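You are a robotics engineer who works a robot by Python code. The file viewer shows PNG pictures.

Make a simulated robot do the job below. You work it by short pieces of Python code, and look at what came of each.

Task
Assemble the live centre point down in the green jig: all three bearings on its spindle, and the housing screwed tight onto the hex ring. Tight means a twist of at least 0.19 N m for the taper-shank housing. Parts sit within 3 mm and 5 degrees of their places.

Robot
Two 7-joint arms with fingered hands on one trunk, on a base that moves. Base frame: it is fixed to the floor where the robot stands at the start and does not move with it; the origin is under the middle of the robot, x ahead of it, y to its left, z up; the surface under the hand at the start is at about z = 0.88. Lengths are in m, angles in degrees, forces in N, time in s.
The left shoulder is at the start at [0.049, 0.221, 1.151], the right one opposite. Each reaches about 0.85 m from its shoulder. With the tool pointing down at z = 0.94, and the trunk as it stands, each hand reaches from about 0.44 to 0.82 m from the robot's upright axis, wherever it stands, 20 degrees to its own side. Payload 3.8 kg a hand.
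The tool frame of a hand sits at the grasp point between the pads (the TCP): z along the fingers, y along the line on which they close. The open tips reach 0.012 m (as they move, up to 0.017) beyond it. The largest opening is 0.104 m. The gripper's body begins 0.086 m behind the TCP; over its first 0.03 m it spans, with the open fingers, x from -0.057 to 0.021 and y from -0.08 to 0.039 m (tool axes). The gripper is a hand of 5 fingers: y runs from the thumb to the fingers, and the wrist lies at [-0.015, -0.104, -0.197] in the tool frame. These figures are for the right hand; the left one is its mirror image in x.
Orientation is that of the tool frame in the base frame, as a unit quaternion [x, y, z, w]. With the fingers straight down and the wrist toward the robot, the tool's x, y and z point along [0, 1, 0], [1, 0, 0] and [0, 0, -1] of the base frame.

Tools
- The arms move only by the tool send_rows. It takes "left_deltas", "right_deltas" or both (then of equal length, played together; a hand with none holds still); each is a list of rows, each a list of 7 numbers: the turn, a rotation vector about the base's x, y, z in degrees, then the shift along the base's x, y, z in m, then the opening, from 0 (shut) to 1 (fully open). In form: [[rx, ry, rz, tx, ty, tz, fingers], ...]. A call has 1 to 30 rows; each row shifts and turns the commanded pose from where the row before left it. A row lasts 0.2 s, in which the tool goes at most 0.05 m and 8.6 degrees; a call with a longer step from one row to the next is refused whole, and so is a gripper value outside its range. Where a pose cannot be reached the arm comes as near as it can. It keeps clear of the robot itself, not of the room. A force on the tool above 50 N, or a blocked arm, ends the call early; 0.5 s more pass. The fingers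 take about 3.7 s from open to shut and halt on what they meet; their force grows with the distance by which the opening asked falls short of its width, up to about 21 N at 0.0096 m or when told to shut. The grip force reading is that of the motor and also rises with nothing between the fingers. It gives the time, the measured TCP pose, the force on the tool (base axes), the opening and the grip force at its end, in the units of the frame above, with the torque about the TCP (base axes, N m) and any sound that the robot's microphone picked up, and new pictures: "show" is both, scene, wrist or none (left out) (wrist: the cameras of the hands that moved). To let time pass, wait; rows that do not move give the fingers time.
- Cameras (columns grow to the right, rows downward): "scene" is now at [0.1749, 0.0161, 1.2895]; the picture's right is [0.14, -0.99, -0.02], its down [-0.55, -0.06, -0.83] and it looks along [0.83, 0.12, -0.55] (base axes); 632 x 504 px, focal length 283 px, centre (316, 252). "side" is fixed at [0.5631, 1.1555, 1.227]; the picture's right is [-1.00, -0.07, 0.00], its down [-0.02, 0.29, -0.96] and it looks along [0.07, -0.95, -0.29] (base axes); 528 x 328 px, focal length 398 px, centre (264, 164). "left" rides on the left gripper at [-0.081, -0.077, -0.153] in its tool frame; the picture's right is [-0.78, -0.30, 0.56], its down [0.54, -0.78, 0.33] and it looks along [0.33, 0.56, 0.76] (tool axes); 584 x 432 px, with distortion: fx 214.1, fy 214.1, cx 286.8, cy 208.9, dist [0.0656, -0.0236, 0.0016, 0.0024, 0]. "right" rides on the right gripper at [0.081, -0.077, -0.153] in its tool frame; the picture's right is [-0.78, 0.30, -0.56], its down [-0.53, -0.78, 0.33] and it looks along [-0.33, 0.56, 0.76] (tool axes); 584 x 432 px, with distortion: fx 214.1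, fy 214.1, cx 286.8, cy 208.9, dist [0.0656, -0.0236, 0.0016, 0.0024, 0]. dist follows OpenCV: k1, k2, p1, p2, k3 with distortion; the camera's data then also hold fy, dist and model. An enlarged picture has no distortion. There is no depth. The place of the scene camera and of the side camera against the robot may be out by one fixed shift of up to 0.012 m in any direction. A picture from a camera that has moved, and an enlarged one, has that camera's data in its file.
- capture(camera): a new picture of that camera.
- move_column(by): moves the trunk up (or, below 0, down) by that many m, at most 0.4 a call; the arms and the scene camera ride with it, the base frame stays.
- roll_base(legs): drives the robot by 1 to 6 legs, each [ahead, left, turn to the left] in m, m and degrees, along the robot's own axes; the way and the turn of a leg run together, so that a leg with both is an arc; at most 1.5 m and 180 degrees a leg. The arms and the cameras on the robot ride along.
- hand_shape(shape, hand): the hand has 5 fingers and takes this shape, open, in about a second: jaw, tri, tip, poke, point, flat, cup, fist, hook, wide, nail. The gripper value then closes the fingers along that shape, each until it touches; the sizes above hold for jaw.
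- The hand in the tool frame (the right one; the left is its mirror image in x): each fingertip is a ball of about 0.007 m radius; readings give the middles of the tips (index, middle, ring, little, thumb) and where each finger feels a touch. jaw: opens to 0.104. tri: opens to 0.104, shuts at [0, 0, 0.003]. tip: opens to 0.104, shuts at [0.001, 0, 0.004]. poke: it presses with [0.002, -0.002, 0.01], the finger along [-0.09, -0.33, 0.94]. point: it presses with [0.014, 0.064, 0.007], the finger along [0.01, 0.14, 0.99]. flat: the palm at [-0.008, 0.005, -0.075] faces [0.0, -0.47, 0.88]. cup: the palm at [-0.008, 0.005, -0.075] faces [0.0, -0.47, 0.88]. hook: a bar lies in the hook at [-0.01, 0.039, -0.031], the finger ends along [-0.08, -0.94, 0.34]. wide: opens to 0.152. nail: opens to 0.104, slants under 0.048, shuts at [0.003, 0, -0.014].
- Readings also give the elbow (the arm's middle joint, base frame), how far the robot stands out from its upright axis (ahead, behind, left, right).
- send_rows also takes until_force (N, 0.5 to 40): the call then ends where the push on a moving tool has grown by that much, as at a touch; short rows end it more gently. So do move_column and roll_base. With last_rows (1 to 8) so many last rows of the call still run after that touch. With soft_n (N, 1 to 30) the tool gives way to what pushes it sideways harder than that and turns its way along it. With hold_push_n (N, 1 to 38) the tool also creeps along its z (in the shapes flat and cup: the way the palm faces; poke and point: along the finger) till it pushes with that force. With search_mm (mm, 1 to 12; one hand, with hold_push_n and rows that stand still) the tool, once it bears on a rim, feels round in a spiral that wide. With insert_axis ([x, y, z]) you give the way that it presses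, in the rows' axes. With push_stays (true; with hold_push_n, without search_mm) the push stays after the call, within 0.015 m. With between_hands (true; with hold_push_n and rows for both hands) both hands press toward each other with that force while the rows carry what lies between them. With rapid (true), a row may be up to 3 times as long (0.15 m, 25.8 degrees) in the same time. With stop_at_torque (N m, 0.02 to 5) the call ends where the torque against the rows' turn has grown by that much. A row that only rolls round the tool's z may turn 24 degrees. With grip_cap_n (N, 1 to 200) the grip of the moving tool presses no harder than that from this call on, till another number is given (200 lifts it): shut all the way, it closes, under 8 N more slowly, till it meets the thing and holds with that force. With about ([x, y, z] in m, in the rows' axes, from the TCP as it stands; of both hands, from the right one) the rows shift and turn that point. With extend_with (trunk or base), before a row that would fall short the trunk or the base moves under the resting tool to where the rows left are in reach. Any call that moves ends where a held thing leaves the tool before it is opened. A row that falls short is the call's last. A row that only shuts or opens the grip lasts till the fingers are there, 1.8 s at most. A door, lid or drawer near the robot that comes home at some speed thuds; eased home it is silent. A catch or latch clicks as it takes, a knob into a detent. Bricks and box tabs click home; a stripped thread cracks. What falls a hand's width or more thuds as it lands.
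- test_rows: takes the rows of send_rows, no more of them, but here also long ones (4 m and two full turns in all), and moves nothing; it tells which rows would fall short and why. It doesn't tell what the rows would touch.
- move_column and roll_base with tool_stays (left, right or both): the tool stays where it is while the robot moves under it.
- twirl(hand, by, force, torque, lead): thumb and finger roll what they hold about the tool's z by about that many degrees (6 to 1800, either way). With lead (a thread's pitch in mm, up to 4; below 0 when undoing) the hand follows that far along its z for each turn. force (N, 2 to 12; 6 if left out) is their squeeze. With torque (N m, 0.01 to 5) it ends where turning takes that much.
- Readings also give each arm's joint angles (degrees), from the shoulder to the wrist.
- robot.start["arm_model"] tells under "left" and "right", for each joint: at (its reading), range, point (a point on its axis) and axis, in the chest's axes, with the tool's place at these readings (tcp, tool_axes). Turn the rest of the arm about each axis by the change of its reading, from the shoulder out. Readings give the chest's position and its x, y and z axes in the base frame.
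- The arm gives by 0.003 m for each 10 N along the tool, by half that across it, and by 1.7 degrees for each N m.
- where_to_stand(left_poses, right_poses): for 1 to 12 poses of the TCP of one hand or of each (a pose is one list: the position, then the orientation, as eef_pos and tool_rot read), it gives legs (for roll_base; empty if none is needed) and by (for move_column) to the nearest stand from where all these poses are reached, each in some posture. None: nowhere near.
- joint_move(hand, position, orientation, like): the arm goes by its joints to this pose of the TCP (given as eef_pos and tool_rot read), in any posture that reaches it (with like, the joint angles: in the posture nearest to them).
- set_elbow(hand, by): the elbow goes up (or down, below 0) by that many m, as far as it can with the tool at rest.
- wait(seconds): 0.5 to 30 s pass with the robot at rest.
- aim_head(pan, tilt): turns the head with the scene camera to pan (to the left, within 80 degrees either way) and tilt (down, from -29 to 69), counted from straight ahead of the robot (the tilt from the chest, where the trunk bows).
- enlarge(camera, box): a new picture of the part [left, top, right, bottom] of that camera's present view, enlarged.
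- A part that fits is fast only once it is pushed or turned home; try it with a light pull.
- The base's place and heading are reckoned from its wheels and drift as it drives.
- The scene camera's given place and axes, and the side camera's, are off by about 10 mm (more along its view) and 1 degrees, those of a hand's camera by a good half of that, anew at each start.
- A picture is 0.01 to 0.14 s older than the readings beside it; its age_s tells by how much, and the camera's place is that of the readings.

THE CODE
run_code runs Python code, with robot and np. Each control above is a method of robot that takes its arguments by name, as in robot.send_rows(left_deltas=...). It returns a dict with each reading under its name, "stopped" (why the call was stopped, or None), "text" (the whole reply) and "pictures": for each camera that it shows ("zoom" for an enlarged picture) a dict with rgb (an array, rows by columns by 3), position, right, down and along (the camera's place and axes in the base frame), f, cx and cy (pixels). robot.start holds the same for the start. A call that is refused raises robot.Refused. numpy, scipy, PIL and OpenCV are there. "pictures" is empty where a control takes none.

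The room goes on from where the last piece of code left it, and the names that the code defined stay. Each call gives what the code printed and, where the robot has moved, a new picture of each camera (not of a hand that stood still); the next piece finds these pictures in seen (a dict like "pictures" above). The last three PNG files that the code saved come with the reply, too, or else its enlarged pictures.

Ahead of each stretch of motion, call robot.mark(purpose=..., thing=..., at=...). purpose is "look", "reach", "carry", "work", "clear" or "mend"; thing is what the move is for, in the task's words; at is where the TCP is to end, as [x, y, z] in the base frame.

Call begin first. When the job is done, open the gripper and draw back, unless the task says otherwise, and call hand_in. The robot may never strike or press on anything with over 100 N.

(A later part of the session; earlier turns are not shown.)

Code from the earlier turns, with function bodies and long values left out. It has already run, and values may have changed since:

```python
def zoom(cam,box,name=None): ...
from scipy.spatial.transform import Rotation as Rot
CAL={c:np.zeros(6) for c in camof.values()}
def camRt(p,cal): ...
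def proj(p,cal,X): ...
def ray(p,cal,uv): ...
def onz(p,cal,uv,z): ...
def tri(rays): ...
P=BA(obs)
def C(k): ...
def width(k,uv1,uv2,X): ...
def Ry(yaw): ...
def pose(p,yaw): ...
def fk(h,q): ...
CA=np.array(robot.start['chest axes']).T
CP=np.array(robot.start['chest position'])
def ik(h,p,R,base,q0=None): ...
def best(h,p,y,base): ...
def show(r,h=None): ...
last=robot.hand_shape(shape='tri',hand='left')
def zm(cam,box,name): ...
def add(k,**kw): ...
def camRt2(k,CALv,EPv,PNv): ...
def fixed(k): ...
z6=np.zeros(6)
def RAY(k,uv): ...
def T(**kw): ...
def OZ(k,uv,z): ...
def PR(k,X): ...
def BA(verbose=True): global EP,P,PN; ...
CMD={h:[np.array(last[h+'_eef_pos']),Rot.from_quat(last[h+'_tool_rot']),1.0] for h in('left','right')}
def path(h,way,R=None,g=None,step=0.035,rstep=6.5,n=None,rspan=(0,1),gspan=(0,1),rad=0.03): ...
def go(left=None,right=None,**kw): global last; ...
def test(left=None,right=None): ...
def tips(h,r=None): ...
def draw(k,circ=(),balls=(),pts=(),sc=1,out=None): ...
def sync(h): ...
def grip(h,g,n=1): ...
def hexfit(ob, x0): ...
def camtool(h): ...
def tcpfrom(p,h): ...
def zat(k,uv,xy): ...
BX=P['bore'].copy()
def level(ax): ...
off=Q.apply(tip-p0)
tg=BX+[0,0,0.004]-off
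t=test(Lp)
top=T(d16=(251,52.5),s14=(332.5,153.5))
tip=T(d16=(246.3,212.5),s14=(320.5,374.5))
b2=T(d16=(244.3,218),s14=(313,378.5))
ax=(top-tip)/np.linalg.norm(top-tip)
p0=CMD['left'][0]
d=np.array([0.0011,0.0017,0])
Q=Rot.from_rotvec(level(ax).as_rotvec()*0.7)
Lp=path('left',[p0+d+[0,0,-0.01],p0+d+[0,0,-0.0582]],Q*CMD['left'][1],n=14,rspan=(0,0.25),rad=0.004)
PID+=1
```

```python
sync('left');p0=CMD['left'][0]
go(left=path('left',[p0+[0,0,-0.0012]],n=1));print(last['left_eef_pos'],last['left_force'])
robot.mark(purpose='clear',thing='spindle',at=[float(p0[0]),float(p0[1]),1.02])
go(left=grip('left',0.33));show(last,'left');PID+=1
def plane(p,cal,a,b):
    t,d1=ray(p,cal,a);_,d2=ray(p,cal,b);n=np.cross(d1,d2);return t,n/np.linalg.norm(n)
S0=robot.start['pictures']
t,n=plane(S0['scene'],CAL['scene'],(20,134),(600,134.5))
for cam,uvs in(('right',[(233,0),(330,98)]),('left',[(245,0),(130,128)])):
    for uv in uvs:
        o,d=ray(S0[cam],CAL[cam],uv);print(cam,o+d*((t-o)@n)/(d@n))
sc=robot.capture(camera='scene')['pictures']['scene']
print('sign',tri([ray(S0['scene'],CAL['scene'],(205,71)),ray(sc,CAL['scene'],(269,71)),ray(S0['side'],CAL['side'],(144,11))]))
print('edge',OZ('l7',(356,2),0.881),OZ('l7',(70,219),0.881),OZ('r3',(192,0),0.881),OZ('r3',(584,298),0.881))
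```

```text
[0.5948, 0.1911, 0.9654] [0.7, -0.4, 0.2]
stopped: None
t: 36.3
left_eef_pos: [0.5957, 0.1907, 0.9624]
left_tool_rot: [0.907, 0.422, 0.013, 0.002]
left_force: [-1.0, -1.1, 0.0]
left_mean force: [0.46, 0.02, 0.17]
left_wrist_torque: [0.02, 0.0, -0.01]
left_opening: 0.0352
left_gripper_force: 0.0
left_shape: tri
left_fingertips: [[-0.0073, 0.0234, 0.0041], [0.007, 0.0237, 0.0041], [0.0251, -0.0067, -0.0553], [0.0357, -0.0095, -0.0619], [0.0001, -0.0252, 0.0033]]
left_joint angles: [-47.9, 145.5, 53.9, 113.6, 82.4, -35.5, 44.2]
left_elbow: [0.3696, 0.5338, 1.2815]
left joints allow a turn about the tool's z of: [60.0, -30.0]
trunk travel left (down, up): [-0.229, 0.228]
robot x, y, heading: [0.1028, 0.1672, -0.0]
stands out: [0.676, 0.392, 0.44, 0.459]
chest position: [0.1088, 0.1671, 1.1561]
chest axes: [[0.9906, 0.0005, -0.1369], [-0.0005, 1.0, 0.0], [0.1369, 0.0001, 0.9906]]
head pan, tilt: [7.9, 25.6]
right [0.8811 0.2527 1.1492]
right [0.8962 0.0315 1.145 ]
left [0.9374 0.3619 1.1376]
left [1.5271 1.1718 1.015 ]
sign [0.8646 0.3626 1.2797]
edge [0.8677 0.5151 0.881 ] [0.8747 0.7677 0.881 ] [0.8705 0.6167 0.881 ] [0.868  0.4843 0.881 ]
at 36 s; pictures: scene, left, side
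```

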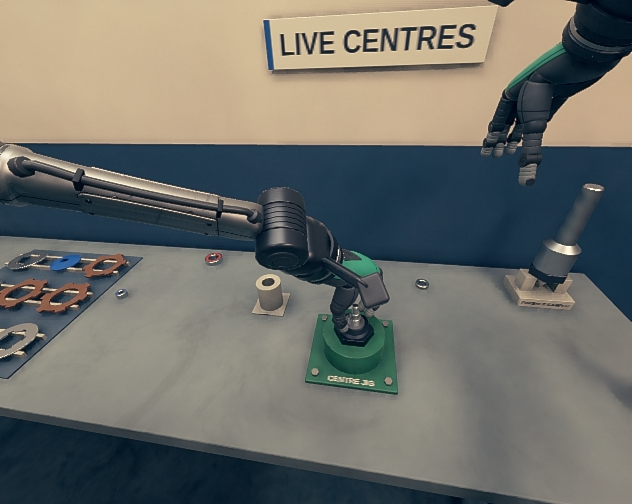

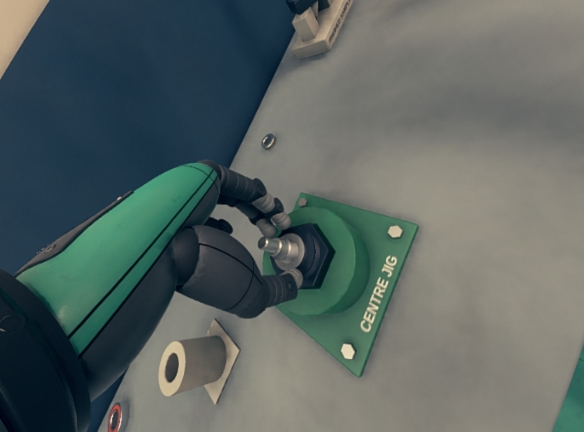

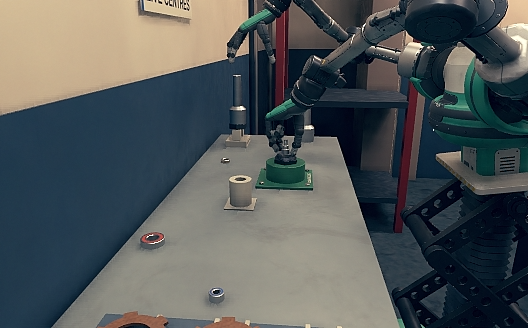

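```python
from scipy.ndimage import gaussian_filter1d
def edge_col(p,u,v0,v1):
    g=p['rgb'][v0:v1,u-1:u+2,0].astype(float).mean(1);d=-np.diff(g);i=d.argmax();w=d[i-1:i+2].clip(0)
    return (u,v0+0.5+(w*np.arange(i-1,i+2)).sum()/w.sum())
a,b=edge_col(sc,30,100,121) if 0 else edge_col(sc,200,135,155),edge_col(sc,620,135,155)
c,d=edge_col(S0['side'],10,100,125),edge_col(S0['side'],235,47,68);print(a,b,c,d)
t,n=plane(sc,CAL['scene'],a,b)
sd_=dict(S0['side']);f=fixed('d1');sd_.update({k:f[k] for k in('position','right','down','along')})
for uv in(c,d):
    o,dd=ray(sd_,z6,uv);print(o+dd*((t-o)@n)/(dd@n))
zm('scene',[250,0,350,80],'s16');zm('side',[125,0,213,55],'d18');zm('side',[240,115,340,190],'d19')
```

```text
(200, np.float64(143.80374753451676)) (620, np.float64(146.44078947368422)) (10, np.float64(112.26157407407408)) (235, np.float64(56.49411764705882))
[1.041  0.5402 1.1117]
[ 0.7693 -0.1574  1.1754]
at 36 s; pictures: s16.png, d18.png, d19.png
```

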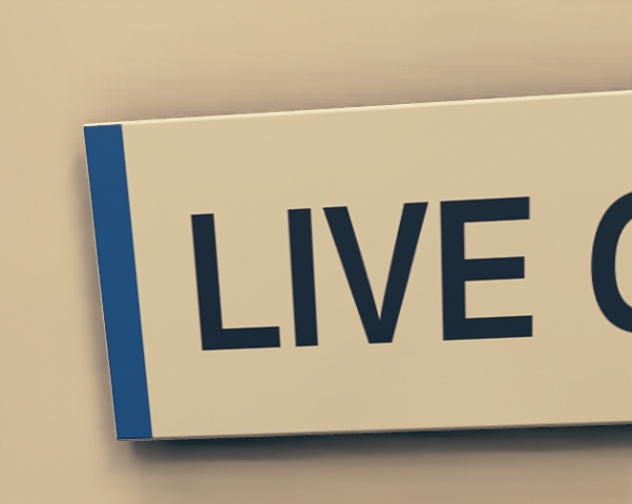

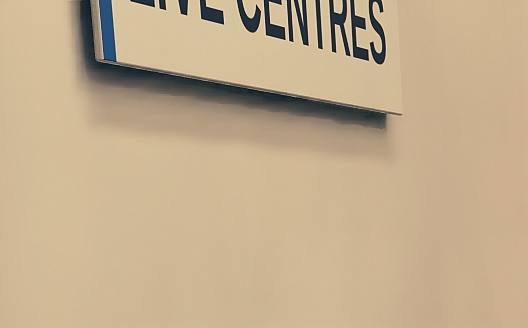

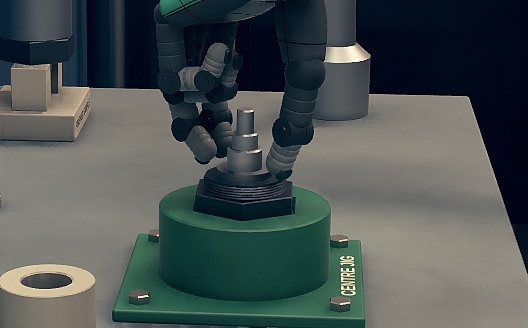

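```python
print('sign',T(s16=(117,438),d18=(104,60)))
pr=robot.capture(camera='right')['pictures']['right']
for u,v in((280,28),(350,92),(420,158),(480,214)):
    g=pr['rgb'][v-20:v+20,u,0].astype(float);dd=-np.diff(g);i=dd.argmax();w=dd[i-2:i+3].clip(0);vv=v-20+.5+(w*np.arange(i-2,i+3)).sum()/w.sum()
    o,dd=ray(pr,CAL['right'],(u,vv));print(u,round(vv,1),o+dd*((t-o)@n)/(dd@n))
rd=P['red'];sync('left');p0=CMD['left'][0]
for y in(-20,0,20,40,55):
    Lp=path('left',[[p0[0],p0[1],1.025],[rd[0]-0.005,rd[1],1.01],[rd[0],rd[1],0.893]],Ry(y),g=0.52,gspan=(0.2,1),rspan=(0.08,0.9));print(y,len(Lp[0]));test(Lp)
```

```text
sign [0.8686 0.3637 1.2809]
280 29.5 [1.2465 0.1511 1.0588]
350 77.5 [ 1.6525 -0.1322  0.9568]
420 147.0 [ 1.8836 -0.769   0.8964]
480 214.2 [ 1.7605 -1.3553  0.9239]
-20 19
left hand would fall short: row 17, 18 (row 17: joint 1, 2 at its end (1 is at the shoulder); short by 0.022 m and 0.0 degrees; another posture of the arm reaches the last pose; with extend_with the robot looks for a place from which the rows are in reach)
left fingertips at the last pose, as now bent (base frame): [[0.837, 0.529, 0.89], [0.843, 0.544, 0.89], [0.82, 0.57, 0.95], [0.822, 0.581, 0.956], [0.794, 0.553, 0.891]]
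0 19
every row is in reach
left fingertips at the last pose, as now bent (base frame): [[0.842, 0.536, 0.89], [0.842, 0.552, 0.89], [0.811, 0.569, 0.95], [0.81, 0.58, 0.956], [0.793, 0.544, 0.891]]
20 19
every row is in reach
left fingertips at the last pose, as now bent (base frame): [[0.843, 0.545, 0.89], [0.838, 0.56, 0.89], [0.803, 0.566, 0.95], [0.798, 0.576, 0.956], [0.794, 0.536, 0.891]]
40 19
left hand would fall short: row 17, 18 (row 17: joint 1, 2 at its end (1 is at the shoulder); short by 0.012 m and 1.0 degrees; another posture of the arm reaches the last pose; with extend_with the robot looks for a place from which the rows are in reach)
left fingertips at the last pose, as now bent (base frame): [[0.841, 0.554, 0.89], [0.831, 0.566, 0.89], [0.796, 0.559, 0.95], [0.788, 0.567, 0.956], [0.799, 0.528, 0.891]]
55 20
left hand would fall short: row 16, 17, 18, 19 (row 16: joint 1, 2 at its end (1 is at the shoulder); short by 0.004 m and 1.0 degrees; another posture of the arm reaches the last pose; with extend_with the robot looks for a place from which the rows are in reach)
left fingertips at the last pose, as now bent (base frame): [[0.838, 0.559, 0.891], [0.825, 0.568, 0.891], [0.793, 0.553, 0.951], [0.783, 0.558, 0.957], [0.803, 0.524, 0.892]]
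at 36 s; pictures: scene, side
```

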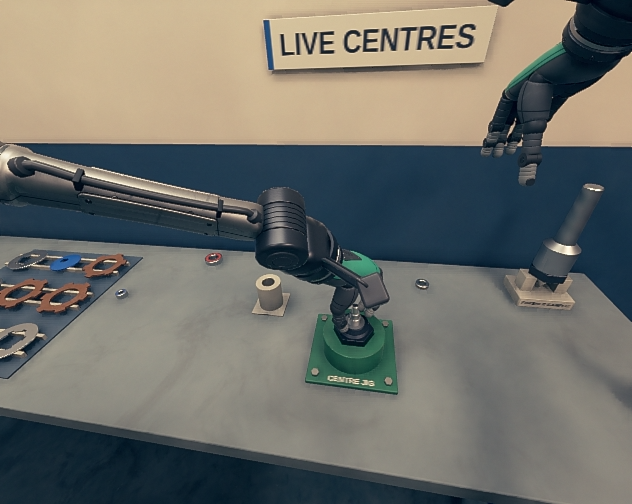

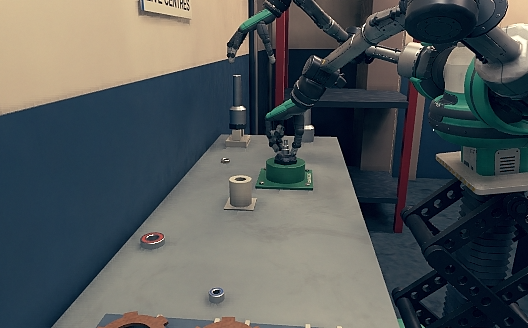

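```python
for u,v in((180,16),(220,52),(260,89),(300,126)):
    g=pr['rgb'][v-12:v+12,u,0].astype(float);dd=-np.diff(g);i=dd.argmax();w=dd[i-2:i+3].clip(0);vv=v-12+.5+(w*np.arange(i-2,i+3)).sum()/w.sum()
    o,dd=ray(pr,CAL['right'],(u,vv));print(u,round(vv,1),o+dd*((t-o)@n)/(dd@n))
# middle finger's knuckle while gripping the 55 mm hex (picture d8), in the tool frame
Rt=Ry(22.3);tc=np.array([0.553,0.3777,0.8993])
for uv in[(145,110),(143,140),(160,55),(178,15)]:
    o,dd=RAY('d8',uv);nx=Rt.apply([1,0,0])
    for xx in(0.008,-0.01):
        X=o+dd*((tc+xx*nx-o)@nx)/(dd@nx);print(uv,Rt.inv().apply(X-tc),X-tc)
```

```text
180 18.2 [0.8754 0.1998 1.151 ]
220 55.4 [0.8741 0.1503 1.151 ]
260 92.4 [0.8732 0.0932 1.151 ]
300 129.2 [0.8718 0.0258 1.151 ]
(145, 110) [ 0.008   0.0579 -0.0478] [0.0506 0.0294 0.0478]
(145, 110) [-0.01    0.0514 -0.0408] [0.0513 0.0102 0.0408]
(143, 140) [ 0.008   0.0586 -0.0361] [0.0512 0.0296 0.0361]
(143, 140) [-0.01    0.0521 -0.0288] [0.052  0.0105 0.0288]
(160, 55) [ 0.008   0.0523 -0.0685] [0.0454 0.0273 0.0685]
(160, 55) [-0.01    0.0456 -0.062 ] [0.046  0.0081 0.062 ]
(178, 15) [ 0.008   0.0455 -0.0831] [0.0391 0.0247 0.0831]
(178, 15) [-0.01    0.0387 -0.077 ] [0.0396 0.0054 0.077 ]
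at 36 s; pictures: none, as the robot has not moved
```

```python
base=(0.098,0.167)
def fkb(h,q):
    a,b,pt=fk(h,q);o=CP+np.array([base[0],base[1],0]);return CA@a+o,CA@b,pt@CA.T+o
qa=ik('left',[0.596,0.19,1.03],Ry(-40),base,last['left_joint angles'])[0];print(qa)
print('flipped red',ik('left',[rd[0],rd[1],0.892],Ry(20),base,[-60,140,60,60,110,-40,-10]))
for seed in([60,45,-30,60,55,-65,0],):
    qb=ik('left',[0.79,0.535,1.0],Ry(20),base,seed)[0];print(qb)
    for u in np.linspace(0,1,9):
        a,b,pt=fkb('left',qa+(qb-qa)*u);print(round(u,2),a,b[:,2],pt[3])
for z in (0.885,):
  for y in (10,20,28):
    test(path('left',[[p0[0],p0[1],1.025],[rd[0]-0.005,rd[1],1.01],[rd[0]+0.003,rd[1],z]],Ry(y),g=0.52,gspan=(0.2,1),rspan=(0.08,0.9)))
```

```text
[-42.0932 144.2877  57.9218 110.5439  98.6315 -41.2936  32.7602]
flipped red (array([-66.    , 147.    ,  38.4446,  53.4769, 101.8796, -35.1411,  43.7964]), np.float64(3.706185973874338), np.float64(1.4210854715202004e-14))
[ 74.6854  36.8225 -36.0864  65.1483  35.2908 -82.1578  28.3413]
0.0 [0.596 0.19  1.03 ] [ 0. -0. -1.] [0.3513 0.5381 1.3009]
0.12 [0.6822 0.3696 1.1151] [ 0.2046  0.0982 -0.974 ] [0.285  0.595  1.3081]
0.25 [0.6897 0.5509 1.1722] [ 0.2892  0.1697 -0.9421] [0.2242 0.6396 1.282 ]
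0.38 [0.6561 0.696  1.169 ] [ 0.2911  0.1711 -0.9413] [0.1843 0.6687 1.2292]
0.5 [0.6281 0.778  1.1108] [ 0.2522  0.0965 -0.9629] [0.1759 0.68   1.1635]
0.62 [0.6349 0.7881 1.0321] [ 0.1913 -0.0178 -0.9814] [0.2013 0.6726 1.1022]
0.75 [0.6777 0.7359 0.9732] [ 0.1126 -0.1083 -0.9878] [0.2539 0.647  1.0614]
0.88 [0.7372 0.6432 0.9605] [ 0.0342 -0.113  -0.993 ] [0.3199 0.6048 1.0521]
1.0 [0.79  0.535 1.   ] [ 0.0001  0.     -1.    ] [0.3824 0.5491 1.0768]
left hand would fall short: row 19 (row 19: joint 1, 2 at its end (1 is at the shoulder); short by 0.008 m and 0.0 degrees; another posture of the arm reaches the last pose; with extend_with the robot looks for a place from which the rows are in reach)
left fingertips at the last pose, as now bent (base frame): [[0.845, 0.541, 0.882], [0.843, 0.557, 0.882], [0.809, 0.568, 0.942], [0.806, 0.578, 0.948], [0.796, 0.54, 0.883]]
left hand would fall short: row 19 (row 19: joint 1, 2 at its end (1 is at the shoulder); short by 0.013 m and 0.0 degrees; another posture of the arm reaches the last pose; with extend_with the robot looks for a place from which the rows are in reach)
left fingertips at the last pose, as now bent (base frame): [[0.846, 0.545, 0.882], [0.84, 0.56, 0.882], [0.805, 0.566, 0.942], [0.801, 0.576, 0.948], [0.797, 0.536, 0.883]]
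left hand would fall short: row 18, 19 (row 18: joint 1, 2 at its end (1 is at the shoulder); short by 0.016 m and 0.0 degrees; another posture of the arm reaches the last pose; with extend_with the robot looks for a place from which the rows are in reach)
left fingertips at the last pose, as now bent (base frame): [[0.845, 0.549, 0.882], [0.838, 0.563, 0.882], [0.802, 0.563, 0.942], [0.796, 0.572, 0.948], [0.798, 0.533, 0.883]]
at 36 s; pictures: scene, side
```

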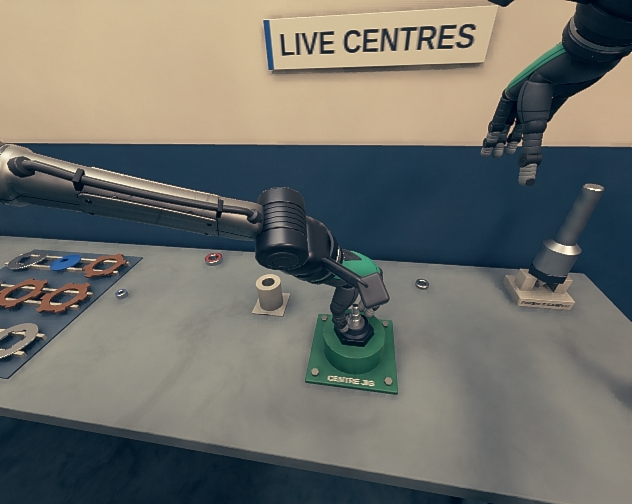

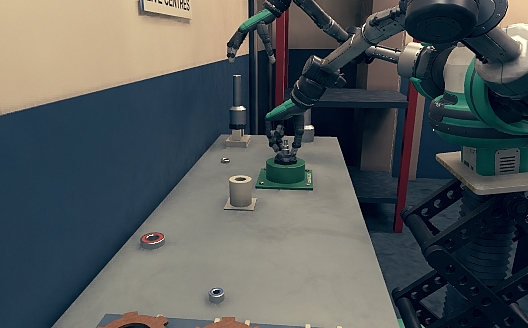

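```python
for dz in(0.05,0.08):
    print(dz)
    for nme,p_,y in(('red',[rd[0],rd[1],0.892],20),('blue',[0.676,0.69,0.892],0),('blue',[0.676,0.69,0.892],-20),('jig',[0.594,0.19,0.965],-40),('jig',[0.594,0.19,1.02],-40),('jig',[0.594,0.19,0.965],-55)):
        q,e,m=ik('left',np.array(p_)+[0,0,dz],Ry(y),base,[-55,135,55,80,110,-40,0]);print(nme,y,np.round(q),round(e,1),round(m))
    for nme,p_,y in(('thr',[0.775,0.047,0.892],0),('jig',[0.594,0.19,1.0],20),('jig',[0.594,0.19,1.15],20),('hous',[0.532,-0.237,1.02],-10),('hous',[0.532,-0.237,1.14],-10)):
        q,e,m=best('right',np.array(p_)+[0,0,dz],y,base);print(nme,y,np.round(q),round(e,1),round(m))
Lp=path('left',[[p0[0],p0[1],1.025],[rd[0]-0.008,rd[1]-0.002,0.985]],Ry(20),g=0.53,gspan=(0.2,1),rspan=(0.08,0.95));test(Lp);print(np.round(Lp[0][:6],4))
```

```text
0.05
red 20 [-64. 145.  47.  52.  98. -44.  40.] 0.0 2
blue 0 [-45. 109.  39.  75. 108. -41.  -5.] 0.0 21
blue -20 [-56. 111.  49.  63. 129. -49. -41.] 0.0 10
jig -40 [-49. 142.  63. 112.  92. -45.  35.] 0.0 5
jig -40 [-46. 141.  69. 109.  99. -51.  30.] 0.0 6
jig -55 [-51. 141.  64. 107. 106. -42.   8.] 0.0 6
thr 0 [  90.   30.  -79.   75. -125.   68. -132.] 0.0 39
jig 20 [ 115.   30.  -92.  108. -106.   73. -118.] 0.0 36
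jig 20 [ 122.   24.  -77.   93.  -95.   88. -129.] 0.0 27
hous -10 [ 106.   97.  -76.  123. -100.   78. -145.] 0.0 21
hous -10 [ 102.   84.  -52.  110.  -97.   99. -148.] 0.0 16
0.08
red 20 [-62. 144.  50.  52.  98. -47.  38.] 0.0 3
blue 0 [-43. 108.  42.  75. 106. -46.  -4.] 0.0 23
blue -20 [-52. 111.  49.  63. 128. -53. -39.] 0.0 14
jig -40 [-47. 141.  66. 110.  96. -48.  33.] 0.0 6
jig -40 [-44. 142.  71. 106. 103. -54.  28.] 0.0 5
jig -55 [-51. 140.  68. 106. 109. -47.   7.] 0.0 7
thr 0 [  92.   30.  -78.   75. -123.   71. -133.] 0.0 39
jig 20 [ 105.   28.  -77.  106. -111.   84. -123.] 0.0 31
jig 20 [ 129.   23.  -81.   88.  -89.   86. -132.] 0.0 29
hous -10 [ 103.   95.  -68.  120.  -98.   83. -145.] 0.0 24
hous -10 [ 113.   80.  -58.  105.  -96.  103. -149.] 0.0 12
every row is in reach
left fingertips at the last pose, as now bent (base frame): [[0.834, 0.543, 0.982], [0.829, 0.558, 0.982], [0.794, 0.564, 1.042], [0.789, 0.574, 1.048], [0.785, 0.534, 0.983]]
[[-0.      0.      0.      0.      0.      0.0114  0.33  ]
 [-0.      0.      0.      0.0001  0.0002  0.0245  0.33  ]
 [-0.0855  0.0631  4.6822  0.0095  0.0156  0.0234  0.33  ]
 [-0.0887  0.0654  4.857   0.017   0.0277 -0.0017  0.53  ]
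 [-0.0887  0.0654  4.857   0.0169  0.0277 -0.0032  0.53  ]
 [-0.0887  0.0654  4.857   0.0169  0.0277 -0.0032  0.53  ]]
at 36 s; pictures: scene, side
```

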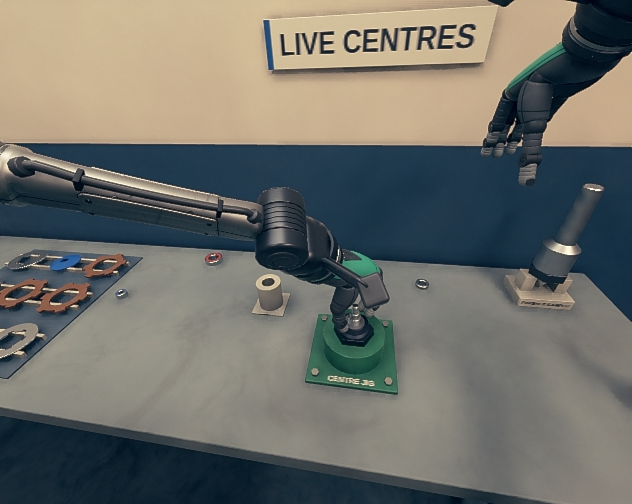

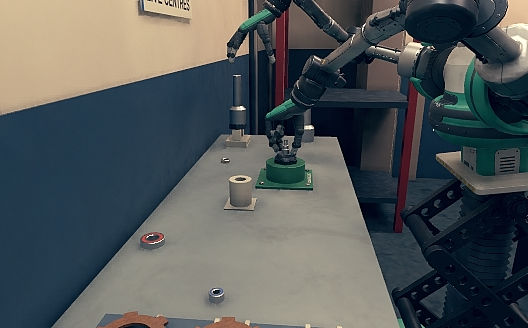

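```python
robot.mark(purpose='reach',thing='large (red) bearing',at=[float(rd[0]),float(rd[1]),0.8925])
Lp=path('left',[[p0[0],p0[1],1.035],[rd[0]-0.012,rd[1]-0.003,1.0]],Ry(20),g=0.53,gspan=(0.2,1),rspan=(0.1,0.95))
go(left=Lp);print(last['stopped'],last['left_eef_pos'])
if not last['stopped']:
    last=robot.move_column(by=-0.07)
show(last);PID+=1
sync('left');sync('right')
zm('side',[95,170,215,260],'d20');zm('left',[215,175,375,325],'l23')
```

```text
None [0.8055, 0.5422, 1.0038]
stopped: None
t: 41.3
left_eef_pos: [0.8046, 0.5419, 0.9336]
left_tool_rot: [0.575, 0.818, 0.003, 0.002]
left_force: [-0.3, 0.1, -0.6]
left_wrist_torque: [0.01, 0.01, 0.0]
left_opening: 0.0539
left_gripper_force: 0.1
left_shape: tri
left_fingertips: [[-0.0084, 0.0351, 0.004], [0.0074, 0.0345, 0.0033], [0.0251, -0.0067, -0.0553], [0.0373, -0.0073, -0.0624], [-0.0003, -0.0351, 0.0029]]
left_joint angles: [-44.1, 137.3, 43.8, 69.0, 94.3, -49.6, 45.3]
left_elbow: [0.3784, 0.5701, 1.1798]
right_eef_pos: [0.6985, -0.0005, 1.1032]
right_tool_rot: [0.71, 0.704, -0.001, 0.001]
right_force: [-1.2, 0.0, -0.4]
right_wrist_torque: [0.01, -0.01, 0.0]
right_opening: 0.1038
right_gripper_force: 0.0
right_shape: jaw
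right_fingertips: [[0.005, 0.0574, 0.0029], [-0.0108, 0.0593, 0.0041], [-0.0284, 0.0587, 0.0003], [-0.0426, 0.0575, -0.0194], [-0.0006, -0.0587, 0.0018]]
right_joint angles: [113.9, 41.2, -66.0, 90.8, -109.8, 96.1, -135.2]
right_elbow: [0.4074, -0.2254, 1.1286]
trunk travel left (down, up): [-0.159, 0.298]
robot x, y, heading: [0.1027, 0.1672, -0.0]
stands out: [0.768, 0.392, 0.477, 0.47]
chest position: [0.1351, 0.1682, 1.0824]
chest axes: [[0.9736, 0.0005, -0.2284], [-0.0005, 1.0, 0.0], [0.2284, 0.0002, 0.9736]]
head pan, tilt: [7.9, 25.6]
at 41 s; pictures: scene, right, left, side, d20.png, l23.png
```

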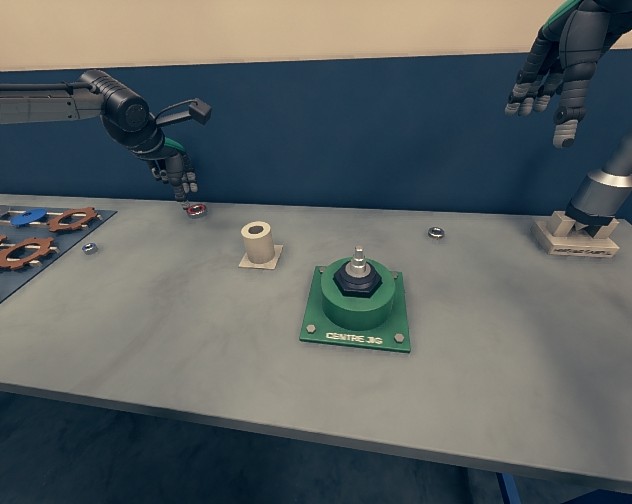

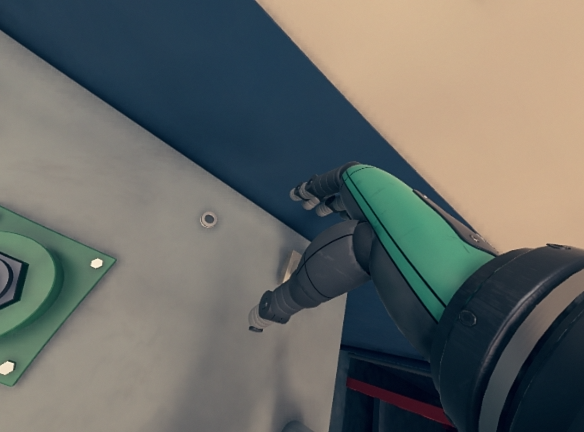

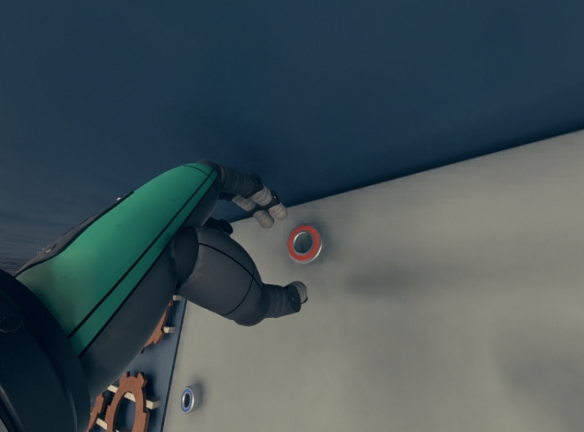

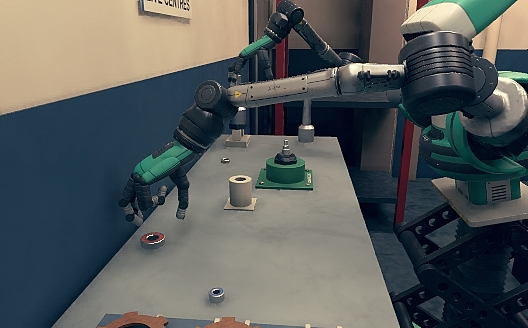

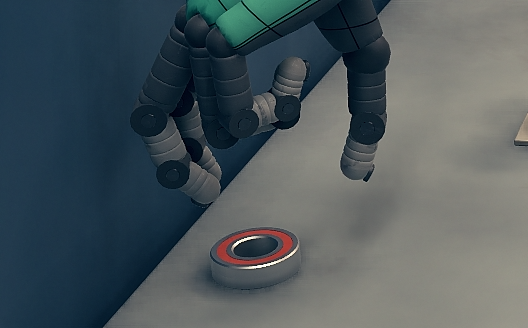

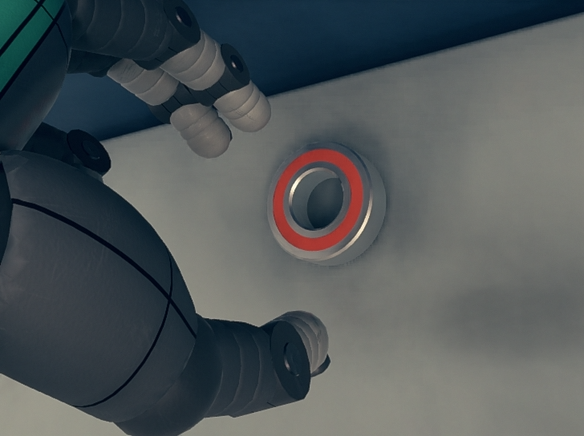

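```python
print(rd,OZ('l23',(318,199.5),rd[2]),T(l23=(318,199.5),d20=(255,246.5)))
tp=tips('left');print(tp[[0,1,4]]);print(T(l23=(209,136),d20=(204,188)),T(l23=(249,110),d20=(207,170)),T(l23=(301,341),d20=(356,165)))
zm('scene',[295,235,415,355],'s17');zm('left',[160,375,225,425],'l24');zm('side',[240,125,330,190],'d21')
test(path('left',[[rd[0],rd[1],0.91],[rd[0],rd[1],0.888]]))
```

```text
[0.8184 0.5437 0.8933] [0.8189 0.5435 0.8933] [0.8186 0.5435 0.8931]
[[0.8405 0.5459 0.9299]
 [0.8346 0.5606 0.9306]
 [0.7717 0.5297 0.9304]]
[0.8335 0.5609 0.9319] [0.8382 0.5443 0.9332] [0.7705 0.529  0.931 ]
every row is in reach
left fingertips at the last pose, as now bent (base frame): [[0.855, 0.548, 0.882], [0.849, 0.563, 0.882], [0.804, 0.565, 0.942], [0.799, 0.576, 0.948], [0.786, 0.532, 0.883]]
at 41 s; pictures: scene, side, s17.png, l24.png, d21.png
```

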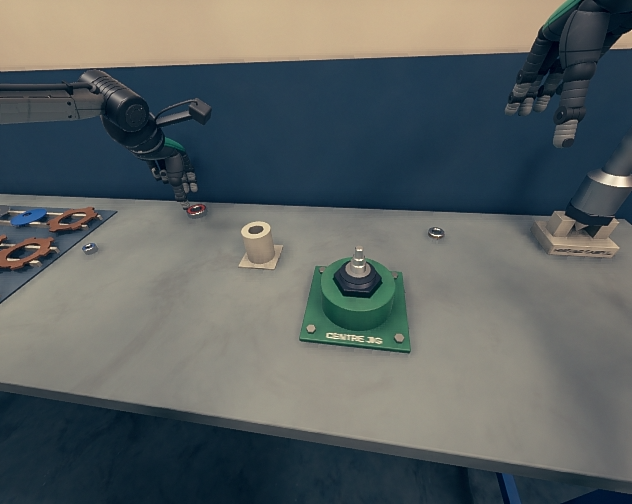

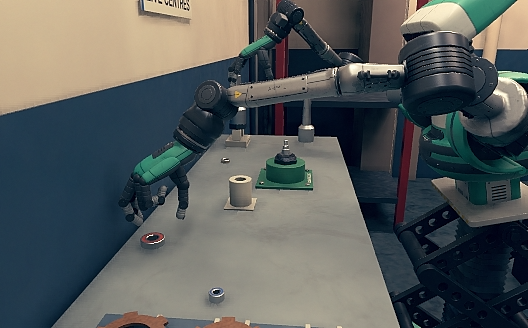

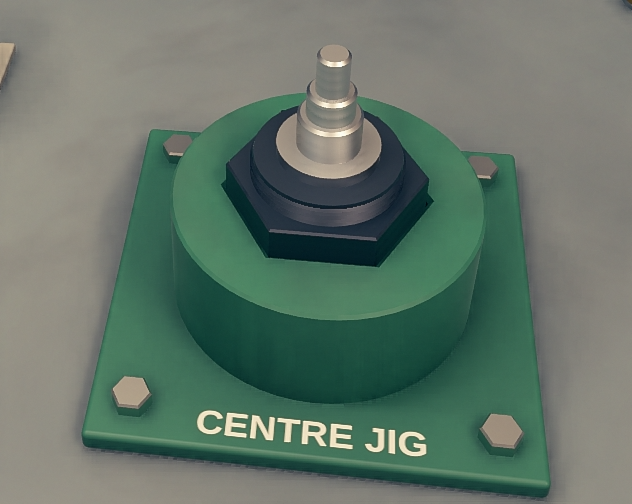

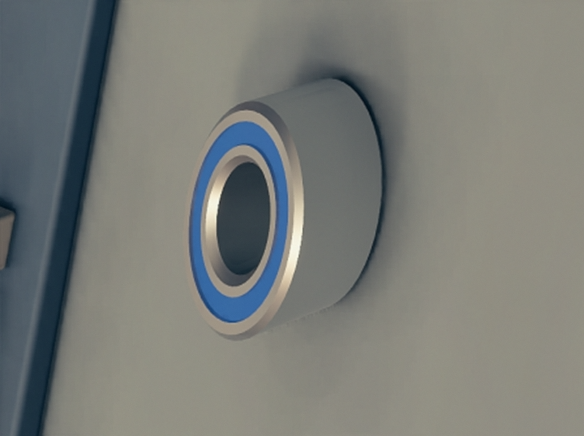

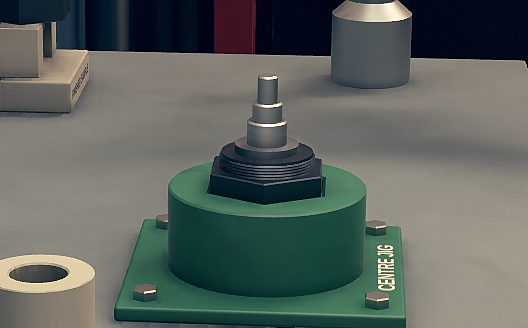

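```python
def cmdpos(h):
    t=robot.test_rows(**{h+'_deltas':[[0,0,0,0,0,0,float(CMD[h][2])]]})
    F=np.array(t[h+' fingertips at the last pose, as now bent (base frame)'])
    return (F-Rot.from_quat(last[h+'_tool_rot']).apply(np.array(last[h+'_fingertips']))).mean(0)
def syncc(h):
    CMD[h][0]=cmdpos(h);return CMD[h][0]
print(syncc('left'),last['left_eef_pos'])
go(left=path('left',[[0.8182,0.5433,0.912],[0.8182,0.5433,0.8925]],n=7,rad=0.008),until_force=5)
print(last['stopped'],last['left_eef_pos'],last['left_force'],last['left_opening'],last.get('left_touch'))
if not last['stopped'] and last['left_eef_pos'][2]<0.8942:
    go(left=grip('left',0),grip_cap_n=10)
show(last,'left');PID+=1
zm('side',[95,190,215,270],'d22');zm('left',[215,175,375,325],'l25')
```

```text
[0.805  0.542  0.9319] [0.8046, 0.5419, 0.9336]
None [0.8185, 0.5437, 0.8919] [0.3, -0.3, -0.2] 0.0539 None
stopped: None
t: 45.5
left_eef_pos: [0.8185, 0.5437, 0.892]
left_tool_rot: [0.576, 0.818, 0.002, 0.0]
left_force: [0.0, 0.3, -0.4]
left_mean force: [-0.07, 0.18, 0.05]
left_wrist_torque: [0.02, 0.0, 0.01]
left_opening: 0.0372
left_gripper_force: 9.9
left_shape: tri
left_fingertips: [[-0.0081, 0.024, 0.0034], [0.0086, 0.0249, 0.0044], [0.0247, -0.0068, -0.0617], [0.0363, -0.0085, -0.067], [0.0003, -0.0263, 0.0029]]
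left_touch: [[-0.0069, 0.0187, 0.0031], [0.0065, 0.0201, 0.0042], -, -, [-0.0003, -0.0211, 0.0036]]
left_joint angles: [-50.1, 139.6, 43.8, 64.6, 94.6, -45.5, 45.3]
left_elbow: [0.3944, 0.5616, 1.1581]
left joints allow a turn about the tool's z of: [50.0, -40.0]
trunk travel left (down, up): [-0.159, 0.298]
robot x, y, heading: [0.1028, 0.1672, -0.0]
stands out: [0.778, 0.392, 0.467, 0.47]
chest position: [0.136, 0.1664, 1.082]
chest axes: [[0.9732, 0.0005, -0.23], [-0.0005, 1.0, -0.0001], [0.23, 0.0002, 0.9732]]
head pan, tilt: [7.9, 25.6]
at 45 s; pictures: scene, left, side, d22.png, l25.png
```

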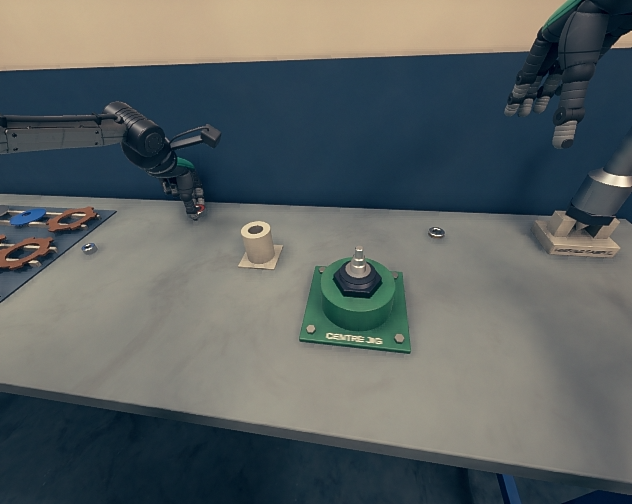

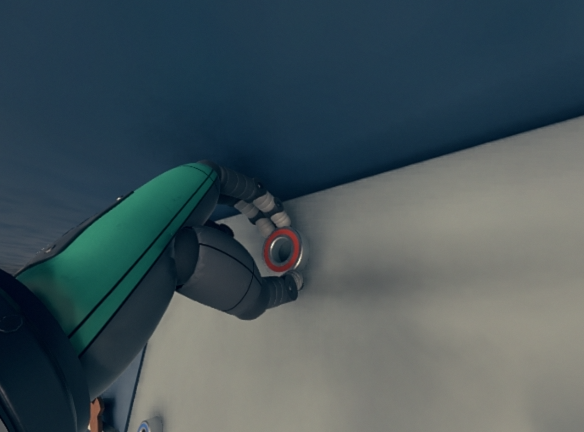

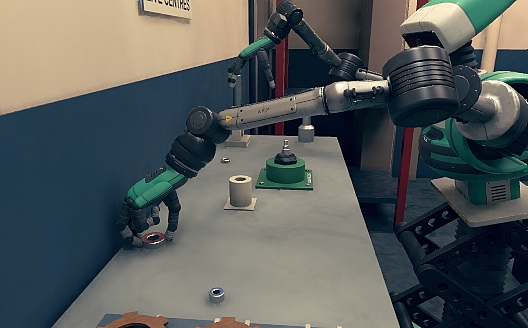

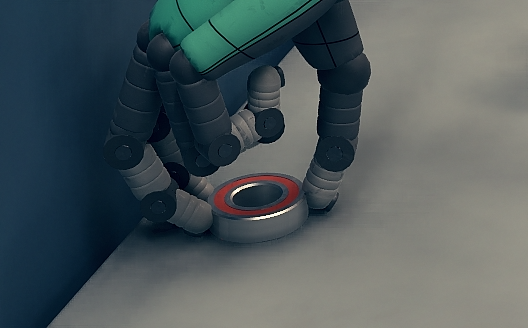

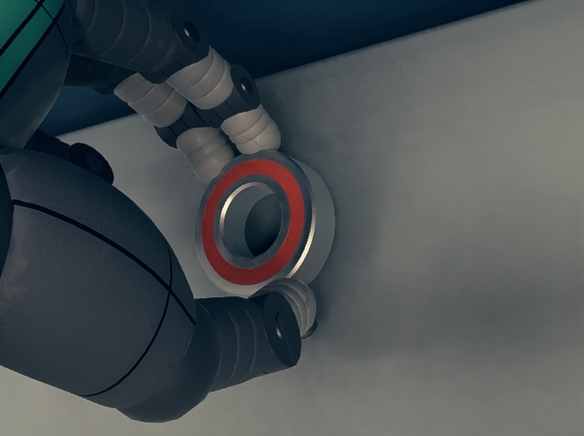

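```python
add('s17',B1=(131,392),B2=(502.5,431),ST=(335,53));add('d21',ST=(267,76.5));add('l24',blue=(240,221));add('l23',red=(318,199.5))
BA(False);ST=P['ST'];print(ST,P['bore'],P['blue'])
robot.mark(purpose='carry',thing='large (red) bearing',at=[float(ST[0]),float(ST[1]),0.964])
p0=syncc('left')
Lp=path('left',[p0+[0,0,0.05],[0.76,0.47,1.015],[ST[0],ST[1],1.022],[ST[0],ST[1]+0.0005,1.004]],Ry(-45),step=0.03,rad=0.035,rspan=(0.18,0.95))
t=test(Lp);print(len(Lp[0]))
if 'every row is in reach' in t:
    go(left=Lp);show(last,'left');PID+=1
zm('side',[240,110,330,175],'d23');zm('scene',[310,205,410,300],'s18');zm('left',[215,175,415,335],'l26')
```

```text
[0.5952 0.1896 0.9871] [0.5938 0.1896 0.9483] [0.676  0.6905 0.8935]
every row is in reach
left fingertips at the last pose, as now bent (base frame): [[0.606, 0.167, 1.001], [0.619, 0.179, 1.0], [0.608, 0.213, 1.066], [0.615, 0.221, 1.071], [0.577, 0.208, 1.001]]
19
stopped: None
t: 49.7
left_eef_pos: [0.595, 0.1891, 1.0042]
left_tool_rot: [0.924, 0.382, 0.001, 0.0]
left_force: [-1.5, -0.5, -0.6]
left_wrist_torque: [0.01, 0.0, 0.02]
left_opening: 0.0368
left_gripper_force: 10.1
left_shape: tri
left_fingertips: [[-0.0084, 0.0238, 0.0042], [0.0086, 0.0249, 0.0044], [0.0249, -0.0049, -0.0655], [0.0379, -0.0053, -0.0705], [0.0003, -0.0263, 0.0029]]
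left_touch: [[-0.007, 0.0197, 0.0043], [0.0066, 0.0206, 0.0035], -, -, [-0.0004, -0.0215, 0.0025]]
left_joint angles: [-32.1, 141.1, 62.6, 112.2, 108.1, -46.7, 23.9]
left_elbow: [0.3582, 0.5516, 1.2358]
left joints allow a turn about the tool's z of: [60.0, -40.0]
trunk travel left (down, up): [-0.159, 0.298]
robot x, y, heading: [0.1028, 0.1672, -0.0]
stands out: [0.676, 0.392, 0.457, 0.47]
chest position: [0.1359, 0.1664, 1.0824]
chest axes: [[0.9733, 0.0005, -0.2295], [-0.0006, 1.0, -0.0001], [0.2295, 0.0002, 0.9733]]
head pan, tilt: [7.9, 25.6]
at 50 s; pictures: scene, left, side, d23.png, s18.png, l26.png
```

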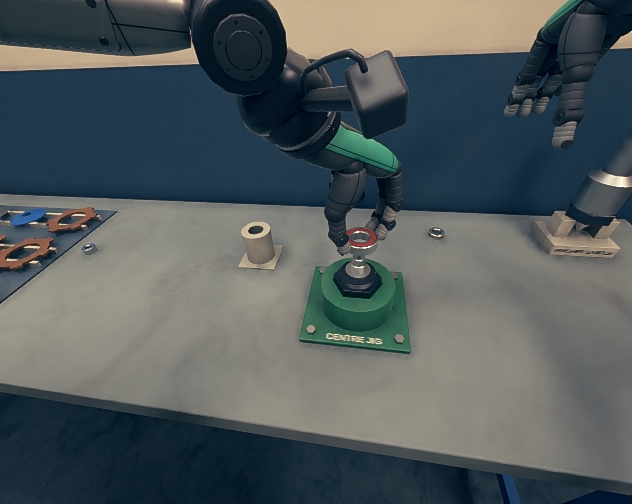

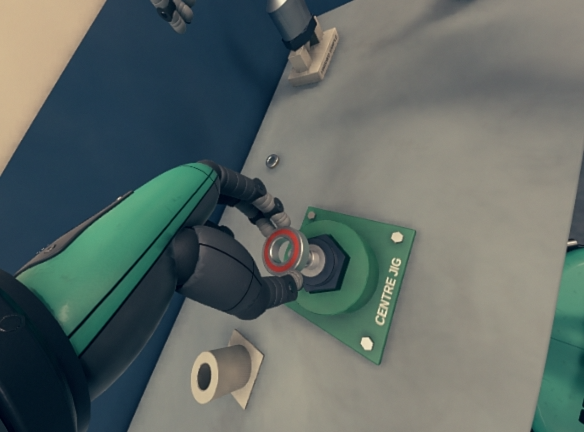

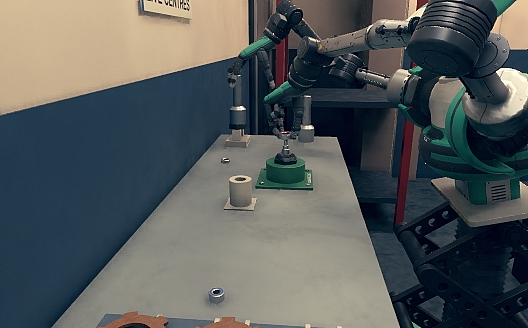

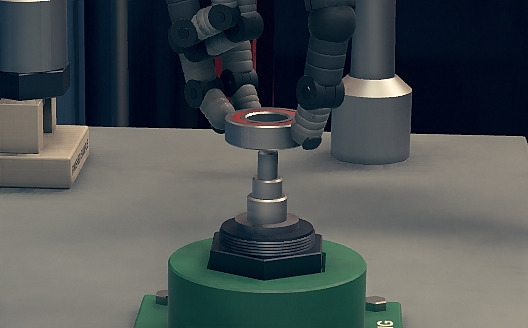

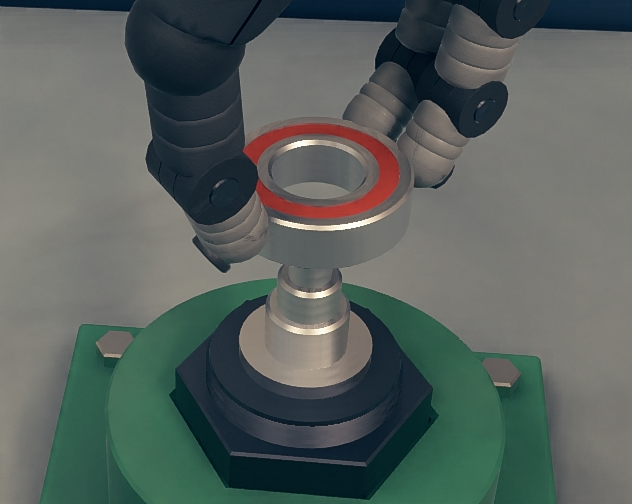

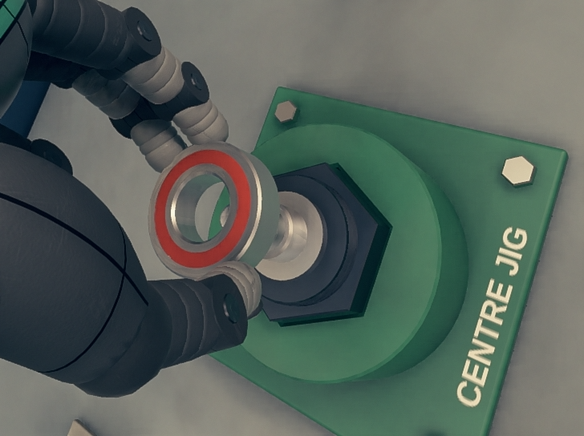

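```python
b=T(s18=(319.5,169),d23=(267,117));s1=T(s18=(307.5,307),d23=(267,198));co=T(s18=(305.5,344.3),d23=(267,218))
print(b,T(s18=(319.5,169),d23=(267,117),l26=(202,206.5)),s1,co,cmdpos('left'))
draw('s18',circ=[(b,0.0175),(b,0.021),(b-[0,0,.0115],0.021),(s1,0.01),(co,0.0158)],sc=2,out='o1')
```

```text
[0.5951 0.1889 1.0041] [0.5951 0.1894 1.0043] [0.5946 0.1896 0.9633] [0.594  0.1894 0.9524] [0.595  0.1898 1.0041]
at 50 s; pictures: scene, side, o1.png
```

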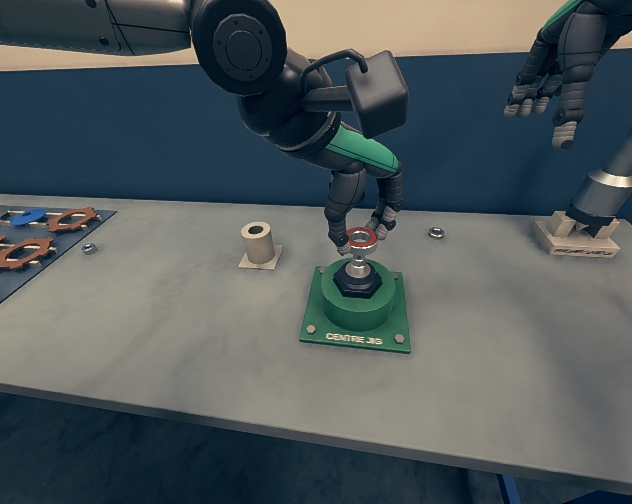

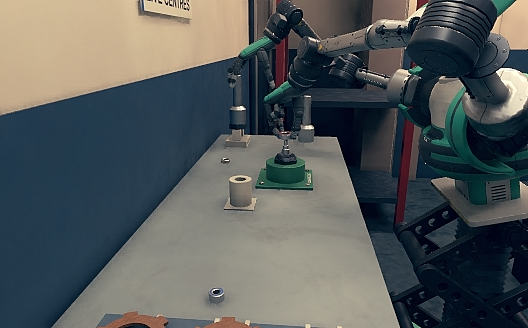

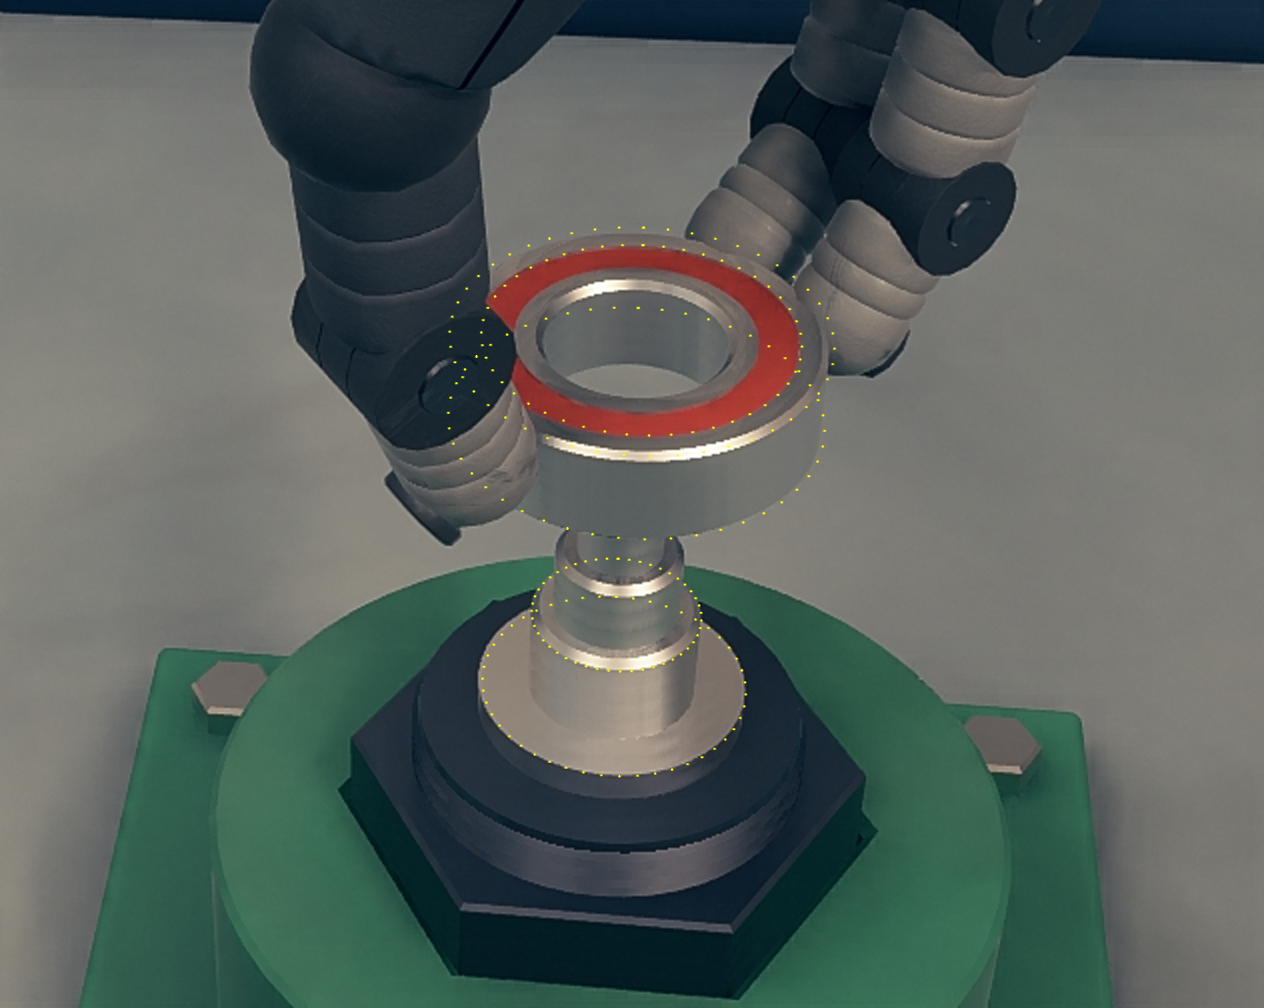

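```python
p0=syncc('left');d=np.array([-0.0006,0.0002,0])
go(left=path('left',[p0+d+[0,0,-0.01],p0+d+[0,0,-0.0412]],n=12,rad=0.004),until_force=5);show(last,'left');PID+=1
zm('side',[240,120,330,185],'d24');zm('scene',[310,215,410,310],'s19');zm('left',[215,175,415,335],'l27')
```

```text
stopped: None
t: 52.7
left_eef_pos: [0.5933, 0.1902, 0.9648]
left_tool_rot: [0.924, 0.382, 0.002, 0.001]
left_force: [0.9, -0.1, -0.1]
left_wrist_torque: [0.0, -0.01, -0.02]
left_opening: 0.0368
left_gripper_force: 10.1
left_shape: tri
left_fingertips: [[-0.0084, 0.0238, 0.0042], [0.0086, 0.0249, 0.0044], [0.0249, -0.0049, -0.0655], [0.0379, -0.0053, -0.0705], [0.0003, -0.0263, 0.0029]]
left_touch: [[-0.007, 0.0186, 0.0037], [0.0073, 0.0203, 0.0039], -, -, [-0.0006, -0.0211, 0.003]]
left_joint angles: [-37.6, 139.8, 62.8, 115.1, 99.5, -44.5, 28.5]
left_elbow: [0.3714, 0.5604, 1.2139]
left joints allow a turn about the tool's z of: [60.0, -40.0]
trunk travel left (down, up): [-0.159, 0.298]
robot x, y, heading: [0.1028, 0.1672, -0.0]
stands out: [0.676, 0.392, 0.461, 0.47]
chest position: [0.1359, 0.1663, 1.0817]
chest axes: [[0.9731, 0.0006, -0.2302], [-0.0006, 1.0, 0.0], [0.2302, 0.0001, 0.9731]]
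head pan, tilt: [7.9, 25.6]
at 53 s; pictures: scene, left, side, d24.png, s19.png, l27.png
```

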